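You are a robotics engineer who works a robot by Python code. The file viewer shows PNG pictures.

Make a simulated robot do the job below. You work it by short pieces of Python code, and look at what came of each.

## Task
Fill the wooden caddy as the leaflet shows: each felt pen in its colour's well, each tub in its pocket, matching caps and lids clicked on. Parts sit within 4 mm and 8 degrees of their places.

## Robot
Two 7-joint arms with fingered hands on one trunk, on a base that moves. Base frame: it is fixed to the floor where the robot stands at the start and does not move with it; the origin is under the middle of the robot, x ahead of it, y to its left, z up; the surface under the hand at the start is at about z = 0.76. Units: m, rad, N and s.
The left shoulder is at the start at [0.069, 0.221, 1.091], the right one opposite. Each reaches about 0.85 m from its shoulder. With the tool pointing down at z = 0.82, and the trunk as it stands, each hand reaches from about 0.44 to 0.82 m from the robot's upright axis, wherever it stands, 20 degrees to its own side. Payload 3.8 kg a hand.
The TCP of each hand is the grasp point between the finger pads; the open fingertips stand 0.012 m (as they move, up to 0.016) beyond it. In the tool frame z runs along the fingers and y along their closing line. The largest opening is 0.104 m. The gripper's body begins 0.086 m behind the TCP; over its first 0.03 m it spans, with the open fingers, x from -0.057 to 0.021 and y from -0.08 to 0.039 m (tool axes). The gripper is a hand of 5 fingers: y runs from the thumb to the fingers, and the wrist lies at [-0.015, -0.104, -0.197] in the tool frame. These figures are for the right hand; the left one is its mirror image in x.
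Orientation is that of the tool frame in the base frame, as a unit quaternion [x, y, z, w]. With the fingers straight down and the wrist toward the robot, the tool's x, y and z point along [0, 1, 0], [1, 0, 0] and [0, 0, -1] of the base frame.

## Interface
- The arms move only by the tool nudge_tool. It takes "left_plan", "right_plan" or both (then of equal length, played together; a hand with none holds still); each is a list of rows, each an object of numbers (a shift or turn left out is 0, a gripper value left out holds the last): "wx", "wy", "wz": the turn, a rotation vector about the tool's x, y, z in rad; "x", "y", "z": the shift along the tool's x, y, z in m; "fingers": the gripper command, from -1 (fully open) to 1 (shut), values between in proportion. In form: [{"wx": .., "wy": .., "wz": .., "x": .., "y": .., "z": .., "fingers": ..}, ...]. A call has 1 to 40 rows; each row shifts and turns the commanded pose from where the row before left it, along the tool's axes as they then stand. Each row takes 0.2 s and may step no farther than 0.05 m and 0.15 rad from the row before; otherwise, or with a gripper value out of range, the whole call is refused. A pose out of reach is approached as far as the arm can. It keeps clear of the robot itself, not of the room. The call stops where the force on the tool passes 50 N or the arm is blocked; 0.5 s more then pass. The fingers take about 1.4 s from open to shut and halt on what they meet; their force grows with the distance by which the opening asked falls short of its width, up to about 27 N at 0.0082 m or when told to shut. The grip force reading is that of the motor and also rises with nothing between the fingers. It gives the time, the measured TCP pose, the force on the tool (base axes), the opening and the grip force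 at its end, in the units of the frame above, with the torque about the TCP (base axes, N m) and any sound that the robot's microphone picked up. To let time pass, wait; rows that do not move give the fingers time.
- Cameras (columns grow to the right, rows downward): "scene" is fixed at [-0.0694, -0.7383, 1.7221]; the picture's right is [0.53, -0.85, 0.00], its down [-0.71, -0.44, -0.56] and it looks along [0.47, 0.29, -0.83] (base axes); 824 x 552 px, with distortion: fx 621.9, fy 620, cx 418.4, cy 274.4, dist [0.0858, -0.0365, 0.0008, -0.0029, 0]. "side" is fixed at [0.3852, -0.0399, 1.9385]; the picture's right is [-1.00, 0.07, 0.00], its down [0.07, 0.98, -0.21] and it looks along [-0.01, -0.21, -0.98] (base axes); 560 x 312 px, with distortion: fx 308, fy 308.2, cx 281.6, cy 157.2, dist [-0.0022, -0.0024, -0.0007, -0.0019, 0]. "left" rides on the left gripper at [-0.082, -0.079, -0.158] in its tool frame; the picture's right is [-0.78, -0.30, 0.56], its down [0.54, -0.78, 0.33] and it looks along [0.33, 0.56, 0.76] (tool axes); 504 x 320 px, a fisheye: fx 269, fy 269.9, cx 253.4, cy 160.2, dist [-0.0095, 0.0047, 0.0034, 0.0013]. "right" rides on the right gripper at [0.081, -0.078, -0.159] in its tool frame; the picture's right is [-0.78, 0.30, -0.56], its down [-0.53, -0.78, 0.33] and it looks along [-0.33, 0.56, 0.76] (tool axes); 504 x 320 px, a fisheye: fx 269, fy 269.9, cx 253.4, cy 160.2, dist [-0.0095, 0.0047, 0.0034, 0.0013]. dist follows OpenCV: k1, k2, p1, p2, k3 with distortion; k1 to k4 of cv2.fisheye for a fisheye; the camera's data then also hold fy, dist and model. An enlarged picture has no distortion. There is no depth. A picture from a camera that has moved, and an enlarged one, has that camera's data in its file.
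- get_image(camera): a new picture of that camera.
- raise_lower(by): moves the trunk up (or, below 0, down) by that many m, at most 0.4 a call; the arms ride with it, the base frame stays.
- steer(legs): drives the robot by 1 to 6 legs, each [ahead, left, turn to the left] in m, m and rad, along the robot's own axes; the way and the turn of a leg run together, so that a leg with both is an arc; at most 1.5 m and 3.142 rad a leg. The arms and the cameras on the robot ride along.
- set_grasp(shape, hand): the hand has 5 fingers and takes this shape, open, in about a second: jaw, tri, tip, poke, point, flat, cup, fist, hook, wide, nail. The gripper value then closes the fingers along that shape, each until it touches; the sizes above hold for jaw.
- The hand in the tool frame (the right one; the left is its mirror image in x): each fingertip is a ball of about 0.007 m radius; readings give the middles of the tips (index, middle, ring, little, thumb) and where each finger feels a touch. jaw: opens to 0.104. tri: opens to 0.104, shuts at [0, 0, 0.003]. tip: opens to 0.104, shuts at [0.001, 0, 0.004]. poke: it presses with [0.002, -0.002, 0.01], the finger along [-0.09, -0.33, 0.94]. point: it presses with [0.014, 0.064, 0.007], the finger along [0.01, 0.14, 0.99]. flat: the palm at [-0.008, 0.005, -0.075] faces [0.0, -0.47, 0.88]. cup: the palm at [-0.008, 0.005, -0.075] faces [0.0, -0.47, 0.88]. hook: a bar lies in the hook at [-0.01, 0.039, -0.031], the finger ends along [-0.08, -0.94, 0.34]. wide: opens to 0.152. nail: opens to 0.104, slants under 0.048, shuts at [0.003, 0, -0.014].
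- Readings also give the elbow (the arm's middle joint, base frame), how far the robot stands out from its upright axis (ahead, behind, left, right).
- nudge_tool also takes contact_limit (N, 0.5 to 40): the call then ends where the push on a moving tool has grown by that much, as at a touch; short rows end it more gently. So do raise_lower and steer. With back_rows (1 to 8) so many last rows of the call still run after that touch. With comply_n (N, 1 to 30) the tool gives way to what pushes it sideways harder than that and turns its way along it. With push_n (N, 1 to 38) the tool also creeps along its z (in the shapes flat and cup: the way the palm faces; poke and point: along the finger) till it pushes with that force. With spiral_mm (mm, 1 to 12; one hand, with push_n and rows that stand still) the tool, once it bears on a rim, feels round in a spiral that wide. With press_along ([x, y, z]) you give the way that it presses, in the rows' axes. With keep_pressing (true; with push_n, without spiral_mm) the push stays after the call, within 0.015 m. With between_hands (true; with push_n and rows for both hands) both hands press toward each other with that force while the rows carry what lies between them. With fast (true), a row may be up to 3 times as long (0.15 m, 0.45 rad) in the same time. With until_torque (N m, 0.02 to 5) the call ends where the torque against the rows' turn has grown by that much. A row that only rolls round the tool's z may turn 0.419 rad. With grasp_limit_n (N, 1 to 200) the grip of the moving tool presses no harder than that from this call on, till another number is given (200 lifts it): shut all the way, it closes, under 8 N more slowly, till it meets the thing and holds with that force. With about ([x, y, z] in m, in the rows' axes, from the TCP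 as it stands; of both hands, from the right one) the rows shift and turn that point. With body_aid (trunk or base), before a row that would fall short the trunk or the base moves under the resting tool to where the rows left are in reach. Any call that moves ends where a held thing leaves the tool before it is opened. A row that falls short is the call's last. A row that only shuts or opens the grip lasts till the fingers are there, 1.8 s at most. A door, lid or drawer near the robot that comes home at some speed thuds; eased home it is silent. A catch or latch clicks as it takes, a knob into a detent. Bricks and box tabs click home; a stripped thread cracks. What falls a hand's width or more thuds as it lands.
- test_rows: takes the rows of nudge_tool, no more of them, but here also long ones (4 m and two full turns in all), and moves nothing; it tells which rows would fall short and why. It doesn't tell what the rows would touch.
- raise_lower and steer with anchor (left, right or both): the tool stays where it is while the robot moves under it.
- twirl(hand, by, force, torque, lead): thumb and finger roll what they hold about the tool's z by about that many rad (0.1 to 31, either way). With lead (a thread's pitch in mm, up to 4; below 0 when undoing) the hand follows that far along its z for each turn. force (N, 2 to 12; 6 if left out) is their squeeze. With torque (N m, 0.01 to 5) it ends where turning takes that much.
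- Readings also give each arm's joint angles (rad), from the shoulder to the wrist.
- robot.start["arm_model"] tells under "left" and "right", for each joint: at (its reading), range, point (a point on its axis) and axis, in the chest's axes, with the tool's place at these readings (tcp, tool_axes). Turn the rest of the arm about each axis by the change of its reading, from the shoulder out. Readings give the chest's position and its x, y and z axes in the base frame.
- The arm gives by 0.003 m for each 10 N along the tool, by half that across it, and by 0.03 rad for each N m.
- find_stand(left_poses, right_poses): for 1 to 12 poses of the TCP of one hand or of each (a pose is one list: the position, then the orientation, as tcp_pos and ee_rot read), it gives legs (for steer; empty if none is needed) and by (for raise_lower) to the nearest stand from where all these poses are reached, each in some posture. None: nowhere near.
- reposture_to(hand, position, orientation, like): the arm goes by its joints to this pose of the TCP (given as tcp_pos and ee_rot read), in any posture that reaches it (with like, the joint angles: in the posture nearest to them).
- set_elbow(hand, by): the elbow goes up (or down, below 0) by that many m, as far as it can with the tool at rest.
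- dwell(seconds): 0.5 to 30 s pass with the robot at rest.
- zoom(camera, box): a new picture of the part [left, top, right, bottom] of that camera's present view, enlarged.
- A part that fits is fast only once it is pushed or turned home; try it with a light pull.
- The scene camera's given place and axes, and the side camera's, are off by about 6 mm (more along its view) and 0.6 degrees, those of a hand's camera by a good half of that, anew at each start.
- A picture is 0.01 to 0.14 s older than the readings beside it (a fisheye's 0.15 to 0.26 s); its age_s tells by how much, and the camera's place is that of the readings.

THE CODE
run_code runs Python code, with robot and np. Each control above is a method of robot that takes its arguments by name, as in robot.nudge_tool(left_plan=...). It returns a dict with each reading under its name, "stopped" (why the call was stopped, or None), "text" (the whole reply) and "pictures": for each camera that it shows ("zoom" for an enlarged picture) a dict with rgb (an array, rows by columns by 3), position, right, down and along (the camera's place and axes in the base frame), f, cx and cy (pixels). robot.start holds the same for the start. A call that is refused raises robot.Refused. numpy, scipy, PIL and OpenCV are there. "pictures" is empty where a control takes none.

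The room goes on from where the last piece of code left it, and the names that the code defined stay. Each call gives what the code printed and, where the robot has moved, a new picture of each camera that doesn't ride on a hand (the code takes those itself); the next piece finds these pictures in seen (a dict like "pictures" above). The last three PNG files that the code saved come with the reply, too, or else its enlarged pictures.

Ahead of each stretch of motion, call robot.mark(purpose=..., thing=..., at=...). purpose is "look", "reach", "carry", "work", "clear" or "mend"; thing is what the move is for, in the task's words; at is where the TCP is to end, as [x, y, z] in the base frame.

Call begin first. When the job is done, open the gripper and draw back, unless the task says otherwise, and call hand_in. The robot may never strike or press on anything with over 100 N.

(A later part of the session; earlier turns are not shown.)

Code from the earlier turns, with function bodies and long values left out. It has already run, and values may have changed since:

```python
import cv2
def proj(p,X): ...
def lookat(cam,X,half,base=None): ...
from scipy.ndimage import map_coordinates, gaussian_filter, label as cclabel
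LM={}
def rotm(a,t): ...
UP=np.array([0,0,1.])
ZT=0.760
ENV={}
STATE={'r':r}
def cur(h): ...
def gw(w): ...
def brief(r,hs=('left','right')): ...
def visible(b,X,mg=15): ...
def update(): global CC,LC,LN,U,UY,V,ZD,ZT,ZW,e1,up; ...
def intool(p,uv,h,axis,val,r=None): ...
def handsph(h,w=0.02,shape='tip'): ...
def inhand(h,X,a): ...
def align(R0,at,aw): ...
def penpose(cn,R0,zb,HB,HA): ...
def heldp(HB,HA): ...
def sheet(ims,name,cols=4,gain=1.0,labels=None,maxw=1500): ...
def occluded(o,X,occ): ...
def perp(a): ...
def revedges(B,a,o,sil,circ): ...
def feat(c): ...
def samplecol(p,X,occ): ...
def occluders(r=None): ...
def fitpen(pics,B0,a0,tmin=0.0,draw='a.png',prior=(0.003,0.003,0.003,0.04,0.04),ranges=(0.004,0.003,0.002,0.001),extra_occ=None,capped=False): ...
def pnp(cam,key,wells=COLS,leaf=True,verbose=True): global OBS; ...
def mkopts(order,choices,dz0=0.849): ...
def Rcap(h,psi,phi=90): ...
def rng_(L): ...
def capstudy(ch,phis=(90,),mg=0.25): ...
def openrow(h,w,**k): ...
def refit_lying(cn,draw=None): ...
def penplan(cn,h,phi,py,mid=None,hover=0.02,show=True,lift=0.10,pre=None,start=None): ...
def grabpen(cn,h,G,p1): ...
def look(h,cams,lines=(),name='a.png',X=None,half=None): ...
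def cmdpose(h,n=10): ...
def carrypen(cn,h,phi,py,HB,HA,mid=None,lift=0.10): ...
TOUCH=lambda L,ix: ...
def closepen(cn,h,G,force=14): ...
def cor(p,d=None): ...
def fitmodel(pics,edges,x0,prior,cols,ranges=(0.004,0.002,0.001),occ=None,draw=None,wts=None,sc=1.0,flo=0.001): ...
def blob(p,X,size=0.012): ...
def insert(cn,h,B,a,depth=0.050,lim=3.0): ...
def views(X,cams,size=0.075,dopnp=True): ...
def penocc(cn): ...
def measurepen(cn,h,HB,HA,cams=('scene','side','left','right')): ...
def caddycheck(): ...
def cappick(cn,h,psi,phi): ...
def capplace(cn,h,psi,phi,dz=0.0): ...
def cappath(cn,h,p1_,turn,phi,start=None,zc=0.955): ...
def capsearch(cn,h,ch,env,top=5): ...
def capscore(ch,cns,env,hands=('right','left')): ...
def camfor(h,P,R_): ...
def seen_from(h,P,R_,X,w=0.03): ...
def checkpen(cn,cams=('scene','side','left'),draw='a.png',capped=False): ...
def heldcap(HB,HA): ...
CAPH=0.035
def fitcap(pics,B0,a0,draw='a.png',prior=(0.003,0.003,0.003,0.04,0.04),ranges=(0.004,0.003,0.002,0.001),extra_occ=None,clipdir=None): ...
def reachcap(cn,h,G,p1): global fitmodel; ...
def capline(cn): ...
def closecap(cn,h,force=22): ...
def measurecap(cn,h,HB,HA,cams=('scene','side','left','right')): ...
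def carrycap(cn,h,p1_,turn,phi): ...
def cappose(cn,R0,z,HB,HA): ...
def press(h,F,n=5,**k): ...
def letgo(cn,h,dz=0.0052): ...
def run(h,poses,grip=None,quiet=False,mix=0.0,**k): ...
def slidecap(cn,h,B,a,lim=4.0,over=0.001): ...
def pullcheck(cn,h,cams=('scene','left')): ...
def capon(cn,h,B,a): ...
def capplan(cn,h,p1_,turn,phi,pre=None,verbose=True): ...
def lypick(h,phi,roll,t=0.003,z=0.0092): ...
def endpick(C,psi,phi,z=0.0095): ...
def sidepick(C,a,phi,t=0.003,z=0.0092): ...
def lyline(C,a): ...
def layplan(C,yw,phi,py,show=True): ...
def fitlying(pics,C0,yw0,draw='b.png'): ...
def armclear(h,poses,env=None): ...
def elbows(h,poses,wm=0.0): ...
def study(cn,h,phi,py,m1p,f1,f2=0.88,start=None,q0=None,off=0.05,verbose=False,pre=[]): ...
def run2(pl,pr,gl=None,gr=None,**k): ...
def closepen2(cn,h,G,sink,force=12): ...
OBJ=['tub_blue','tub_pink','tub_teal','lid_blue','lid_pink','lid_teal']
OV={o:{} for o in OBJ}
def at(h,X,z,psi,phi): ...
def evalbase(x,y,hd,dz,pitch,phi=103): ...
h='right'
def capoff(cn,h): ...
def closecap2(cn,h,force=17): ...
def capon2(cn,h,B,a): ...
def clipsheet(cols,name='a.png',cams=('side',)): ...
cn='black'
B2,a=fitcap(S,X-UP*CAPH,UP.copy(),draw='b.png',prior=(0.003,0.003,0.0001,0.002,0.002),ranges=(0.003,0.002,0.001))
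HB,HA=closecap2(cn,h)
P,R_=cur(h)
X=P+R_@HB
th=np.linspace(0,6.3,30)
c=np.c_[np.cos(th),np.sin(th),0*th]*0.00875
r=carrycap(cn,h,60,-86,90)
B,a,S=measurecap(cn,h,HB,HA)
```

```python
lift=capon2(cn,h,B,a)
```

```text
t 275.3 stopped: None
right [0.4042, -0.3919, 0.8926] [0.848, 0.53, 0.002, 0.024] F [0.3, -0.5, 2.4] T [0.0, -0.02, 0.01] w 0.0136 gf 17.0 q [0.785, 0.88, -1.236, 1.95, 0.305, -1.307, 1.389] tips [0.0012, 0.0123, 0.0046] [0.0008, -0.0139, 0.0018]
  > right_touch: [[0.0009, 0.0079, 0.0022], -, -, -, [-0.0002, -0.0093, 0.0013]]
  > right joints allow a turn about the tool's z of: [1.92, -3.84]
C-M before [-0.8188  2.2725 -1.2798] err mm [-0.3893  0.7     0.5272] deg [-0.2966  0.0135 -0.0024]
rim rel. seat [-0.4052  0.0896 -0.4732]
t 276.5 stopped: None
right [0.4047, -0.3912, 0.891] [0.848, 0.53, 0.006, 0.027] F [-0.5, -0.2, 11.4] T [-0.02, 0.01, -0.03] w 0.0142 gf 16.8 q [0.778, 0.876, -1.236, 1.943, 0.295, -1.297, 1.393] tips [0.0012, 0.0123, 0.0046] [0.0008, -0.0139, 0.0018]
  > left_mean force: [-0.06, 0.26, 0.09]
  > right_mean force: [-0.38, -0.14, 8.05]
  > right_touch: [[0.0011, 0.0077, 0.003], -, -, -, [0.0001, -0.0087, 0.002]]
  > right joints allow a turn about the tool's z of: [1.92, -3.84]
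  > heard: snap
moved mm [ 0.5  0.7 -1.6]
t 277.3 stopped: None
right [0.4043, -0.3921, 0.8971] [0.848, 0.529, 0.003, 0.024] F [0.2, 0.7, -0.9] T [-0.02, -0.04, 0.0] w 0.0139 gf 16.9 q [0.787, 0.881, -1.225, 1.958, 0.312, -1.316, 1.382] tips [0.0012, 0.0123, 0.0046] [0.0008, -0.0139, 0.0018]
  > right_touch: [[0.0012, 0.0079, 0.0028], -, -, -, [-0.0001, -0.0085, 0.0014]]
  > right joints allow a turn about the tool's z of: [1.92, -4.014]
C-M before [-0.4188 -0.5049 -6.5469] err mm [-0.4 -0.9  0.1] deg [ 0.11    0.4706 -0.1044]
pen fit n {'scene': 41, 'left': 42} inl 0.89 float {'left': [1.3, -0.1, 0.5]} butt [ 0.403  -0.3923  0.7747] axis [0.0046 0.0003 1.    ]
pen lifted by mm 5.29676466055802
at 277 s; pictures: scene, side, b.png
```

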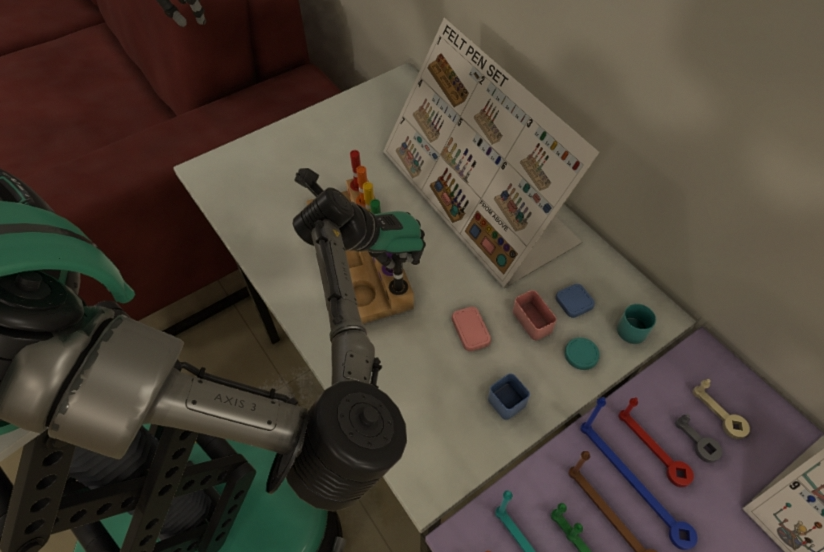

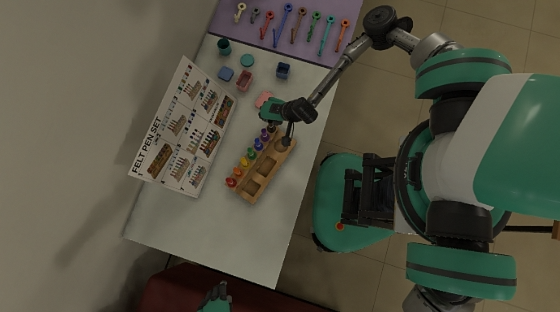

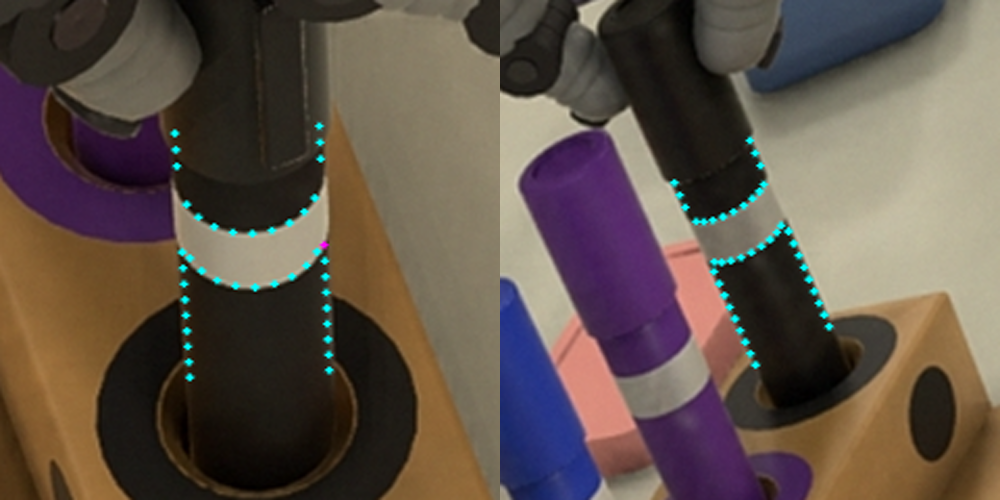

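```python
A=letgo(cn,h,0.0048)
def outline(a,b,rc,n=7,step=0.005):
    pts=[];nn=[]
    for k,(sx,sy) in enumerate([(1,1),(-1,1),(-1,-1),(1,-1)]):
        c=np.array([sx*(a-rc),sy*(b-rc)])
        for t in (np.arange(n)+0.5)/n:
            th=(k+t)*np.pi/2; d=np.array([np.cos(th),np.sin(th)]); pts.append(c+rc*d); nn.append(d)
    return pts,nn
def prismedges(C,R_,dims,o,mask=None,nside=(8,8),inner=None):
    a,b,rc,H,e0,e1_=dims; rnd=rc>=min(a,b)-1e-6
    pts,nn=outline(a,b,rc,12 if rnd else 3)
    if not rnd:
        for s_ in (1,-1):
            for t in np.linspace(-1,1,nside[0]): pts.append(np.array([t*(a-rc)*0.92,s_*b])); nn.append(np.array([0,s_]))
            for t in np.linspace(-1,1,nside[1]): pts.append(np.array([s_*a,t*(b-rc)*0.92])); nn.append(np.array([s_,0]))
    pts=np.c_[np.array(pts),np.zeros(len(pts))]; nn=np.c_[np.array(nn),np.zeros(len(nn))]; ol=R_.T@(o-C); z=np.array([0,0,1.])
    front=((ol-pts)*nn).sum(1)>0 if mask is None else mask
    e=np.where(front,e0,e1_)[:,None]; X=pts-nn*e+z*np.where(front,e0,H-e1_)[:,None]; tan=np.cross(z,nn); m=np.cross(tan,X-ol); m/=np.linalg.norm(m,axis=1)[:,None]
    ref=nn+z*np.where(front,-1,1)[:,None]; m*=np.sign((m*ref).sum(1))[:,None]; X=X+m*e; Xs=[X];Ns=[m]; T=['c']*len(X)
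    # upright silhouettes
    cs=np.array([[sx*(a-rc),sy*(b-rc)] for sx,sy in [(1,1),(-1,1),(-1,-1),(1,-1)]]); v=-ol[:2]/np.linalg.norm(ol[:2])
    for s_ in (1,-1):
        best_=None
        for c in cs:
            w=ol[:2]-c; L=np.linalg.norm(w); w/=L; k=min(0.99,rc/L); n_=w*k+s_*np.array([-w[1],w[0]])*np.sqrt(1-k*k); sc_=(cs@n_).max()-c@n_
            if best_ is None or sc_<best_[0]-1e-9: best_=(sc_,c+rc*n_,n_)
        zs=np.linspace(0.25,0.75,3)*H if H<0.02 else np.linspace(0.12,0.88,7)*H
        Xs.append(np.c_[np.tile(best_[1],(len(zs),1)),zs]); Ns.append(np.tile(np.r_[best_[2],0],(len(zs),1))); T+=['c']*len(zs)
    if inner is not None:
        X=pts-nn*inner+z*H; m=np.cross(tan,X-ol); m/=np.linalg.norm(m,axis=1)[:,None]; m*=np.sign((m*nn).sum(1))[:,None]; Xs.append(X[front]); Ns.append(m[front]); T+=[None]*int(front.sum())
    return C+np.concatenate(Xs)@R_.T,np.concatenate(Ns)@R_.T,T,front
NOOCC=np.array([[5.,5,5,0.001]])
def objcols(pics,C,R_,dims,occ,ref):
    "colour of the thing in each picture: pixels inside its outline that are nearest in hue to ref"
    out={}
    for c,p in pics.items():
        q=cor(p); a,b,rc,H=dims[:4]; g_=np.array([[x*a,y*b,z*H] for x in np.linspace(-.7,.7,7) for y in np.linspace(-.7,.7,7) for z in (0.15,0.5,0.9)]); uv=proj(q,C+g_@R_.T); Hh,Ww=p['rgb'].shape[:2]
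        ok=(uv[:,0]>1)&(uv[:,0]<Ww-2)&(uv[:,1]>1)&(uv[:,1]<Hh-2); px=p['rgb'][uv[ok,1].astype(int),uv[ok,0].astype(int)].astype(float)
        hue=px/(px.sum(1,keepdims=True)+1); d=np.linalg.norm(hue-np.array(ref)/sum(ref),axis=1); px=px[d<max(0.07,np.percentile(d,15))]; br=px.sum(1); px=px[br>=np.percentile(br,45)]
        out[c]={'c':np.median(px,0)}
    return out
REF={'blue':(45,60,90),'pink':(130,75,65),'teal':(35,90,78)}
DIM={'tub_blue':[0.0245,0.0245,0.006,0.040,0.001,0.0005],'tub_pink':[0.0375,0.0225,0.006,0.038,0.001,0.0005],'tub_teal':[0.0255,0.0255,0.0255,0.048,0.001,0.0005],
     'lid_blue':[0.0265,0.0265,0.008,0.012,0.0005,0.001],'lid_pink':[0.040,0.025,0.008,0.012,0.0005,0.001],'lid_teal':[0.0275,0.0275,0.0275,0.012,0.0005,0.001]}
YAW={'tub_blue':68,'tub_pink':61,'tub_teal':0,'lid_blue':59,'lid_pink':52,'lid_teal':0}
POS={o:np.r_[ENV[o][1][:2],ZT] for o in OBJ}
def fitshape(o,pics,ranges=(0.004,0.003,0.002,0.001,0.001),draw=None,occ=NOOCC,dimsd=0.002):
    d0=np.array(DIM[o]); C0=POS[o].copy(); y0=YAW[o]; kind=o.split('_')[1]
    def un(x):
        d=d0.copy(); d[0]+=x[3]; d[1]+=x[4] if kind=='pink' else x[3]; d[2]=d[0] if kind=='teal' else d0[2]+x[5]; d[3]+=x[6]
        return C0+np.r_[x[:2],0],rotm(UP,np.radians(y0)+x[2]),d
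    masks={}
    def edges(x,oo):
        k=tuple(np.round(oo,1)); C,R_,d=un(x); X,N,T,f=prismedges(C,R_,d,oo,masks.get(k)); masks.setdefault(k,f); return X,N,T
    cols=objcols(pics,*un(np.zeros(7)),occ,REF[kind])
    x,info=fitmodel(pics,edges,np.zeros(7),(0.003,0.003,0.05 if kind!='teal' else 1e-4,dimsd,dimsd,dimsd,dimsd),cols,ranges,occ,draw); C,R_,d=un(x)
    POS[o]=C; YAW[o]=y0+np.degrees(x[2]); DIM[o]=d.tolist(); print(o,info,np.round(C,4),round(YAW[o],1),'size mm',np.round(d[:4]*[2000,2000,1000,1000],1))
for o in OBJ[:3]:
    pics={k:v for k,v in OV[o].items() if not (o=='tub_pink' and k=='right1')}
    fitshape(o,pics); fitshape(o,pics,ranges=(0.002,0.001,0.001),draw=o+'.png')
```

```text
t 279.4 stopped: None
right [0.4051, -0.3913, 0.8934] [0.848, 0.529, 0.003, 0.024] F [-0.3, -0.1, -0.7] T [0.03, -0.04, 0.01] w 0.0327 gf 0.2 q [0.78, 0.878, -1.229, 1.95, 0.305, -1.307, 1.384] tips [0.0, 0.0224, 0.0043] [0.0, -0.0233, 0.002]
  > left_mean force: [-0.01, 0.04, -0.01]
  > right_mean force: [-0.13, -0.03, -0.23]
  > right joints allow a turn about the tool's z of: [1.92, -3.84]
tub_blue n {'right1': 49, 'scene': 53, 'side': 35} inl 0.88 float {'right1': [-0.2, 0.2, -0.2]} [ 0.3388 -0.6441  0.7604] 68.3 size mm [48.7 48.7  8.5 41.3]
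tub_blue n {'right1': 57, 'scene': 47, 'side': 35} inl 0.84 float {'right1': [-0.3, 0.2, -0.0]} [ 0.3388 -0.6441  0.7604] 68.3 size mm [48.7 48.7  8.3 41.3]
tub_pink n {'left1': 58, 'scene': 57, 'side': 55} inl 0.95 float {'left1': [0.3, 0.3, -0.4]} [ 0.499  -0.6121  0.7604] 59.8 size mm [74.1 43.5  8.6 38.9]
tub_pink n {'left1': 58, 'scene': 57, 'side': 55} inl 0.92 float {'left1': [0.3, 0.3, -0.4]} [ 0.4989 -0.612   0.7604] 59.8 size mm [74.1 42.9  8.2 39. ]
tub_teal n {'left1': 45, 'scene': 61, 'side': 55} inl 0.89 float {'left1': [0.5, 0.4, -0.8]} [ 0.5734 -0.7672  0.7604] -0.0 size mm [51.6 51.6 25.8 49. ]
tub_teal n {'left1': 45, 'scene': 62, 'side': 54} inl 0.90 float {'left1': [0.5, 0.4, -0.8]} [ 0.5734 -0.7672  0.7604] -0.0 size mm [51.7 51.7 25.8 49. ]
at 279 s; pictures: scene, side, tub_blue.png, tub_pink.png, tub_teal.png
```

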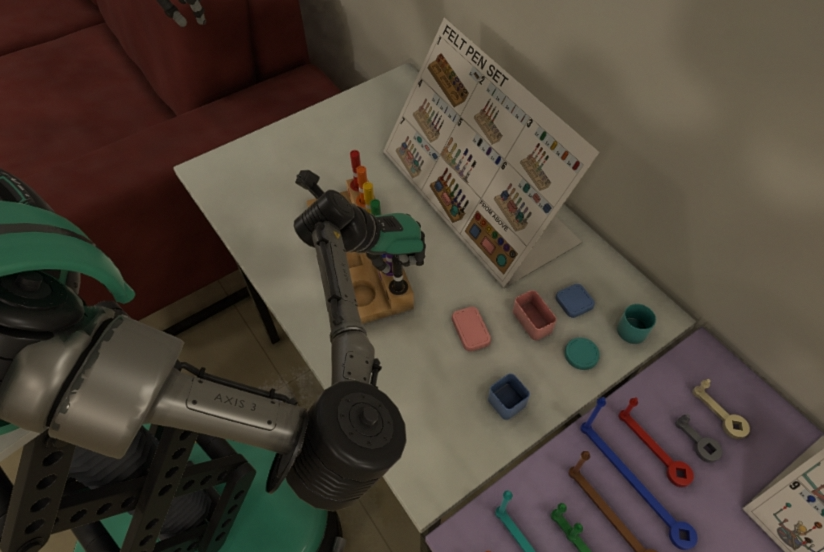

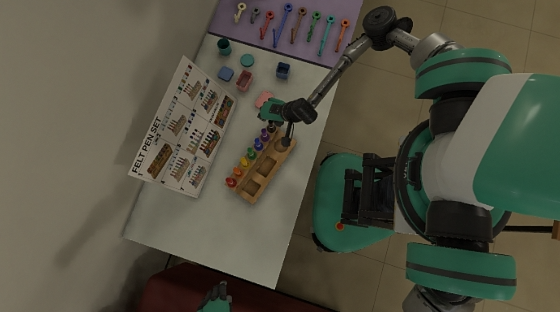

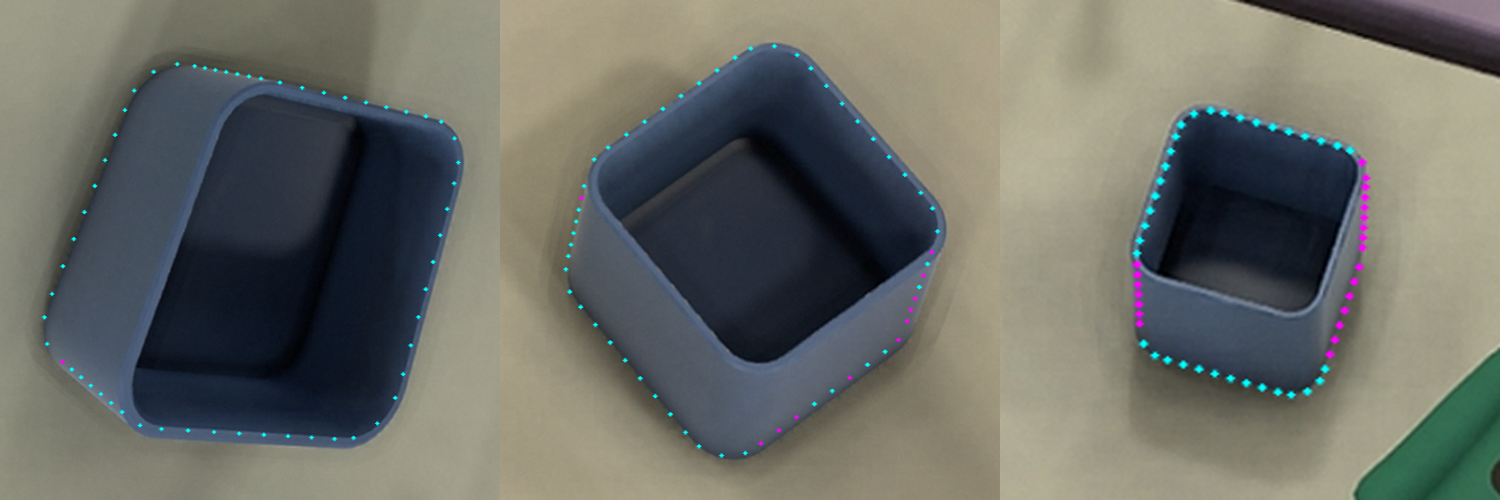

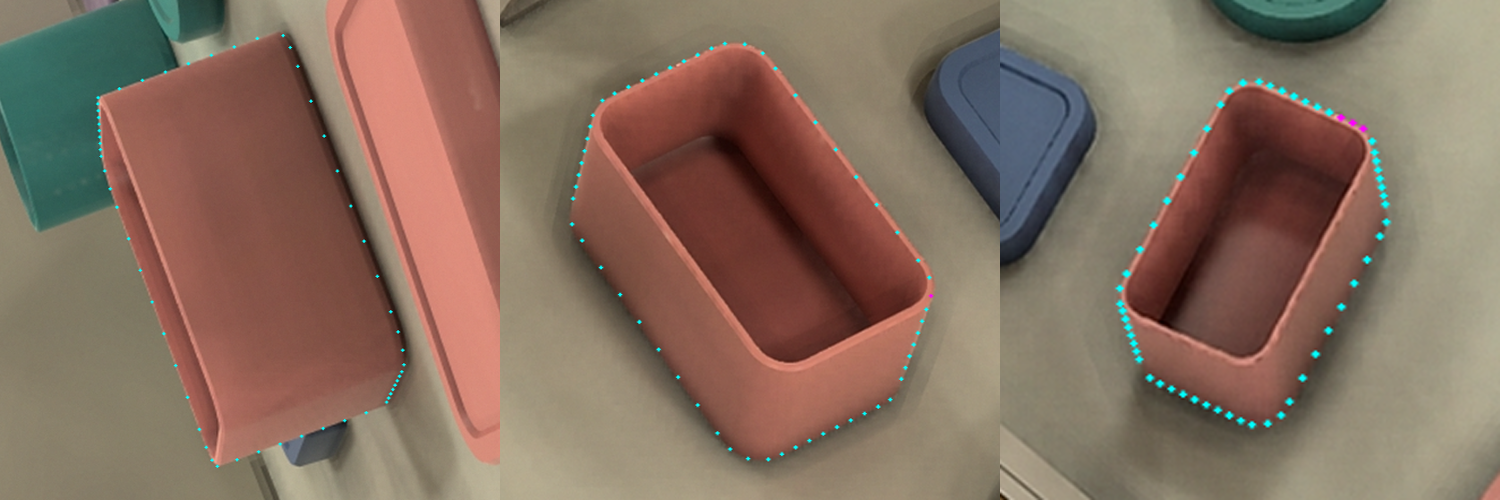

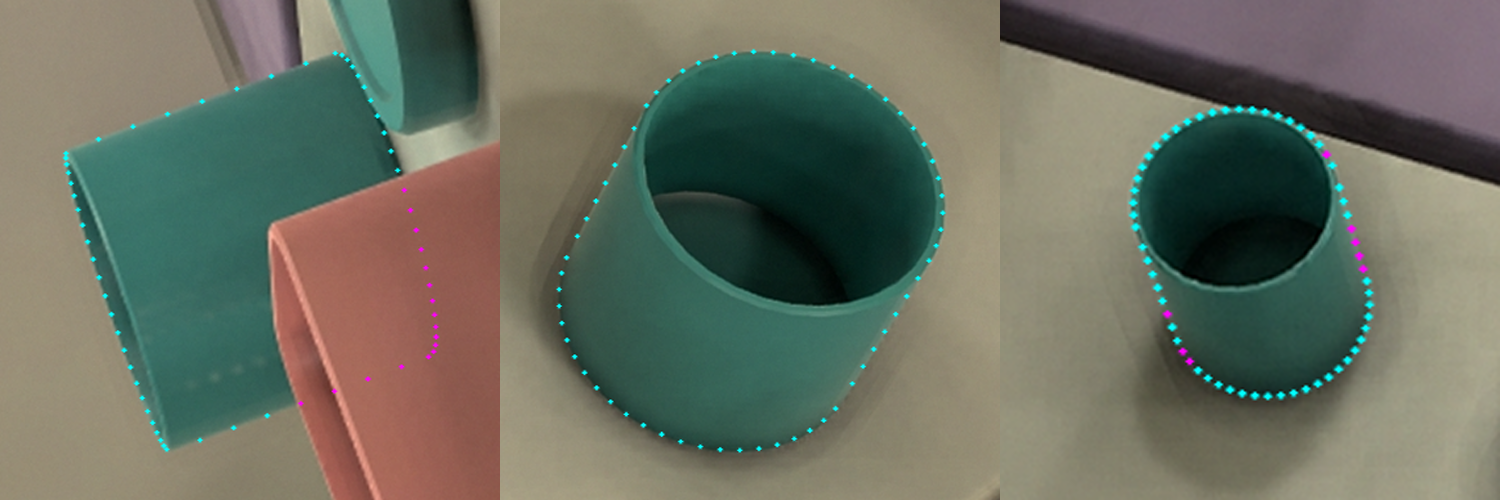

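```python
def chroma(p,kind,lo=None):
    im=gaussian_filter(p['rgb'].astype(float),(0.7,0.7,0))+3; s=im.sum(-1); r_,g_,b_=[im[...,k]/s for k in range(3)]
    v={'blue':b_-r_,'pink':r_-g_,'teal':g_-r_}[kind]; return v
def maskpic(p,kind,C,R_,dims,bg=None):
    v=chroma(p,kind); q=cor(p); a,b,rc,H=dims[:4]
    th={'blue':(-0.02,0.06),'pink':(0.07,0.15),'teal':(0.05,0.13)}[kind]
    m=np.clip((v-th[0])/(th[1]-th[0]),0,1); o=dict(p); o['rgb']=(np.stack([30+60*m,30+150*m,150-120*m],-1)).astype(np.uint8); o['orig']=p['rgb']; return o
ims=[]
for o in OBJ:
    for k,p in OV[o].items():
        if k in('scene','side'):
            mp=maskpic(p,o.split('_')[1],POS[o],np.eye(3),DIM[o]); v=chroma(p,o.split('_')[1]); print(o,k,np.round(np.percentile(v,[5,30,50,80,90,95]),3),p['rgb'].shape)
            im=np.clip(p['rgb']*1.5,0,255).astype(np.uint8); cs,_=cv2.findContours((mp['rgb'][...,1]>105).astype(np.uint8),cv2.RETR_LIST,cv2.CHAIN_APPROX_NONE); cv2.drawContours(im,cs,-1,(255,255,0),1)
            Hh=im.shape[0]; f=0.6 if k=='side' else 0.8; m0=int(Hh*(1-f)/2); ims.append(cv2.resize(im[m0:Hh-m0,m0:Hh-m0],(375,375),interpolation=cv2.INTER_CUBIC))
sheet(ims,'a.png',4)
```

```text
tub_blue scene [-0.089 -0.077 -0.074 -0.067  0.068  0.132] (549, 824, 3)
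tub_blue side [-0.172 -0.059 -0.055 -0.007  0.104  0.121] (312, 560, 3)
tub_pink scene [-0.057  0.021  0.025  0.063  0.18   0.226] (549, 824, 3)
tub_pink side [-0.08   0.008  0.011  0.025  0.125  0.153] (312, 560, 3)
tub_teal scene [-0.059 -0.024 -0.019  0.046  0.188  0.205] (549, 824, 3)
tub_teal side [-0.051 -0.027 -0.02  -0.007 -0.002  0.155] (312, 560, 3)
lid_blue scene [-0.274 -0.087 -0.082 -0.071  0.115  0.127] (549, 824, 3)
lid_blue side [-0.186 -0.07  -0.063 -0.054 -0.003  0.117] (312, 560, 3)
lid_pink scene [-0.173  0.021  0.024  0.05   0.177  0.181] (549, 824, 3)
lid_pink side [-0.19   0.009  0.011  0.025  0.134  0.154] (312, 560, 3)
lid_teal scene [-0.171 -0.024 -0.02  -0.     0.179  0.202] (549, 824, 3)
lid_teal side [-0.106 -0.016 -0.01  -0.003  0.054  0.157] (312, 560, 3)
at 279 s; pictures: a.png
```

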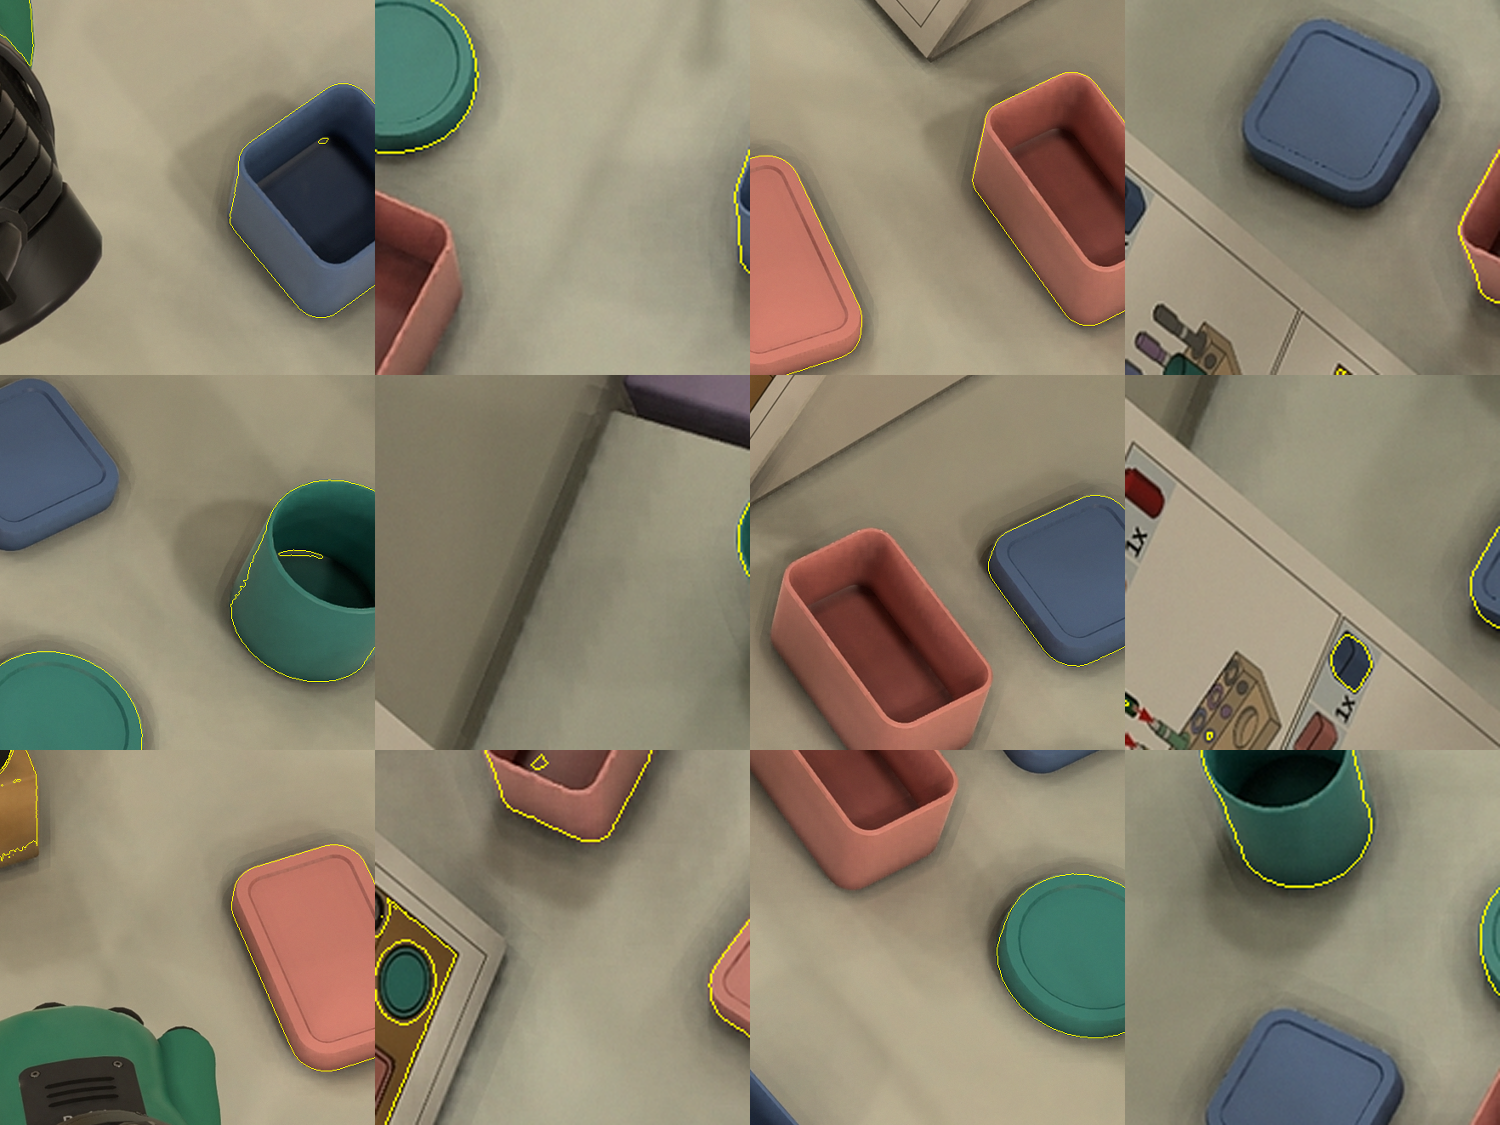

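```python
TH={'blue':(-0.04,0.04),'pink':(0.05,0.115),'teal':(0.005,0.085)}
def maskpic(p,kind,th=None):
    v=chroma(p,kind); th=th or TH[kind]
    m=np.clip((v-th[0])/(th[1]-th[0]),0,1); o=dict(p); o['rgb']=(np.stack([30+60*m,30+150*m,150-120*m],-1)).astype(np.uint8); o['orig']=p['rgb']; return o
MC={'c':np.array([90.,180,30])}
def drawfit(pics,C,R_,d,name,n=3,px=500,extra=None):
    ims=[]
    for c,p in pics.items():
        q=cor(p); X,N,T,f=prismedges(C,R_,d,q['position']); uv=proj(q,X); cc=(uv.min(0)+uv.max(0))/2; hh=(uv.max(0)-uv.min(0)).max()*0.62; k=px/(2*hh)
        M=np.array([[k,0,px/2-k*cc[0]],[0,k,px/2-k*cc[1]]]); im=cv2.warpAffine(np.clip(p.get('orig',p['rgb'])*1.5,0,255).astype(np.uint8),M,(px,px),flags=cv2.INTER_CUBIC)
        for u_ in uv: cv2.circle(im,tuple(((M@np.r_[u_,1])*16).astype(int).tolist()),24,(255,255,0),-1,cv2.LINE_AA,4)
        for l in (extra or []): cv2.polylines(im,[((np.c_[proj(q,np.array(l)),np.ones(len(l))]@M.T)*16).astype(np.int32)],False,(0,255,255),1,cv2.LINE_AA,4)
        ims.append(im)
    if name: sheet(ims,name,min(n,len(ims)))
    return ims
def fitshape(o,pics,ranges=(0.004,0.003,0.002,0.001,0.001),occ=NOOCC,dimsd=0.002):
    d0=np.array(DIM[o]); C0=POS[o].copy(); y0=YAW[o]; kind=o.split('_')[1]; mp={c:maskpic(p,kind) for c,p in pics.items()}
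    def un(x):
        d=d0.copy(); d[0]+=x[3]; d[1]+=x[4] if kind=='pink' else x[3]; d[2]=d[0] if kind=='teal' else d0[2]+x[5]; d[3]+=x[6]
        return C0+np.r_[x[:2],0],rotm(UP,np.radians(y0)+x[2]),d
    masks={}
    def edges(x,oo):
        k=min(mp,key=lambda c:np.linalg.norm(mp[c]['position']-oo)); C,R_,d=un(x); X,N,T,f=prismedges(C,R_,d,oo,masks.get(k)); masks.setdefault(k,f); return X,N,T
    x,info=fitmodel(mp,edges,np.zeros(7),(0.003,0.003,0.05 if kind!='teal' else 1e-4,dimsd,dimsd,dimsd,dimsd),{c:MC for c in mp},ranges,occ,None); C,R_,d=un(x)
    POS[o]=C; YAW[o]=y0+np.degrees(x[2]); DIM[o]=d.tolist(); print(o,info,np.round(C,4),round(YAW[o],1),'size mm',np.round(d[:4]*[2000,2000,1000,1000],1))
    return C,R_,d
IM={}
for o in OBJ:
    pics={k:v for k,v in OV[o].items() if not ((o=='tub_pink' and k=='right1') or (o=='lid_blue' and k=='left1'))}
    fitshape(o,pics); res=fitshape(o,pics,ranges=(0.002,0.001,0.001)); IM[o]=drawfit(pics,*res,None)
sheet(sum([IM[o][-3:] for o in OBJ[:3]],[]),'a.png',3); sheet(sum([IM[o][-3:] for o in OBJ[3:]],[]),'b.png',3)
```

```text
tub_blue n {'right1': 58, 'scene': 58, 'side': 57} inl 0.97 float {'right1': [-0.6, 0.3, 0.1]} [ 0.3394 -0.6449  0.7604] 68.3 size mm [50.  50.   9.6 41.8]
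tub_blue n {'right1': 58, 'scene': 58, 'side': 57} inl 0.97 float {'right1': [-0.6, 0.3, 0.1]} [ 0.3394 -0.6449  0.7604] 68.3 size mm [50.  50.   9.7 41.8]
tub_pink n {'left1': 58, 'scene': 58, 'side': 58} inl 0.99 float {'left1': [0.1, 0.3, -1.2]} [ 0.4989 -0.6119  0.7604] 60.8 size mm [74.1 44.   9.7 39.7]
tub_pink n {'left1': 58, 'scene': 58, 'side': 58} inl 1.00 float {'left1': [0.1, 0.3, -1.2]} [ 0.4989 -0.6119  0.7604] 60.8 size mm [74.1 44.   9.8 39.7]
tub_teal n {'left1': 39, 'scene': 62, 'side': 62} inl 0.93 float {'left1': [0.5, 0.5, -1.1]} [ 0.5734 -0.7673  0.7604] -0.0 size mm [51.7 51.7 25.8 49.5]
tub_teal n {'left1': 39, 'scene': 62, 'side': 62} inl 0.93 float {'left1': [0.5, 0.5, -1.1]} [ 0.5734 -0.7673  0.7604] -0.0 size mm [51.7 51.7 25.8 49.5]
lid_blue n {'right1': 25, 'scene': 50, 'side': 50} inl 0.98 float {'right1': [-0.1, -0.5, 0.2]} [ 0.5758 -0.6584  0.7604] 59.3 size mm [56.3 56.3 13.2  8.6]
lid_blue n {'right1': 25, 'scene': 50, 'side': 50} inl 0.97 float {'right1': [-0.0, -0.5, 0.3]} [ 0.5758 -0.6584  0.7604] 59.3 size mm [56.5 56.5 13.5  8.4]
lid_pink n {'right1': 50, 'left1': 50, 'scene': 50, 'side': 50} inl 0.99 float {'right1': [-0.5, -0.4, -0.7], 'left1': [0.2, 0.4, -1.0]} [ 0.4247 -0.5284  0.7604] 51.6 size mm [79.8 49.8 12.2 10. ]
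lid_pink n {'right1': 50, 'left1': 50, 'scene': 50, 'side': 50} inl 0.99 float {'right1': [-0.5, -0.4, -0.7], 'left1': [0.2, 0.4, -1.0]} [ 0.4247 -0.5284  0.7604] 51.6 size mm [79.8 49.8 12.3  9.9]
lid_teal n {'left1': 48, 'scene': 54, 'side': 54} inl 0.99 float {'left1': [0.3, 0.5, -1.3]} [ 0.4836 -0.712   0.7604] -0.0 size mm [57.5 57.5 28.8 10.2]
lid_teal n {'left1': 48, 'scene': 54, 'side': 54} inl 0.98 float {'left1': [0.3, 0.5, -1.3]} [ 0.4836 -0.712   0.7604] -0.0 size mm [57.5 57.5 28.8 10.2]
at 279 s; pictures: a.png, b.png
```

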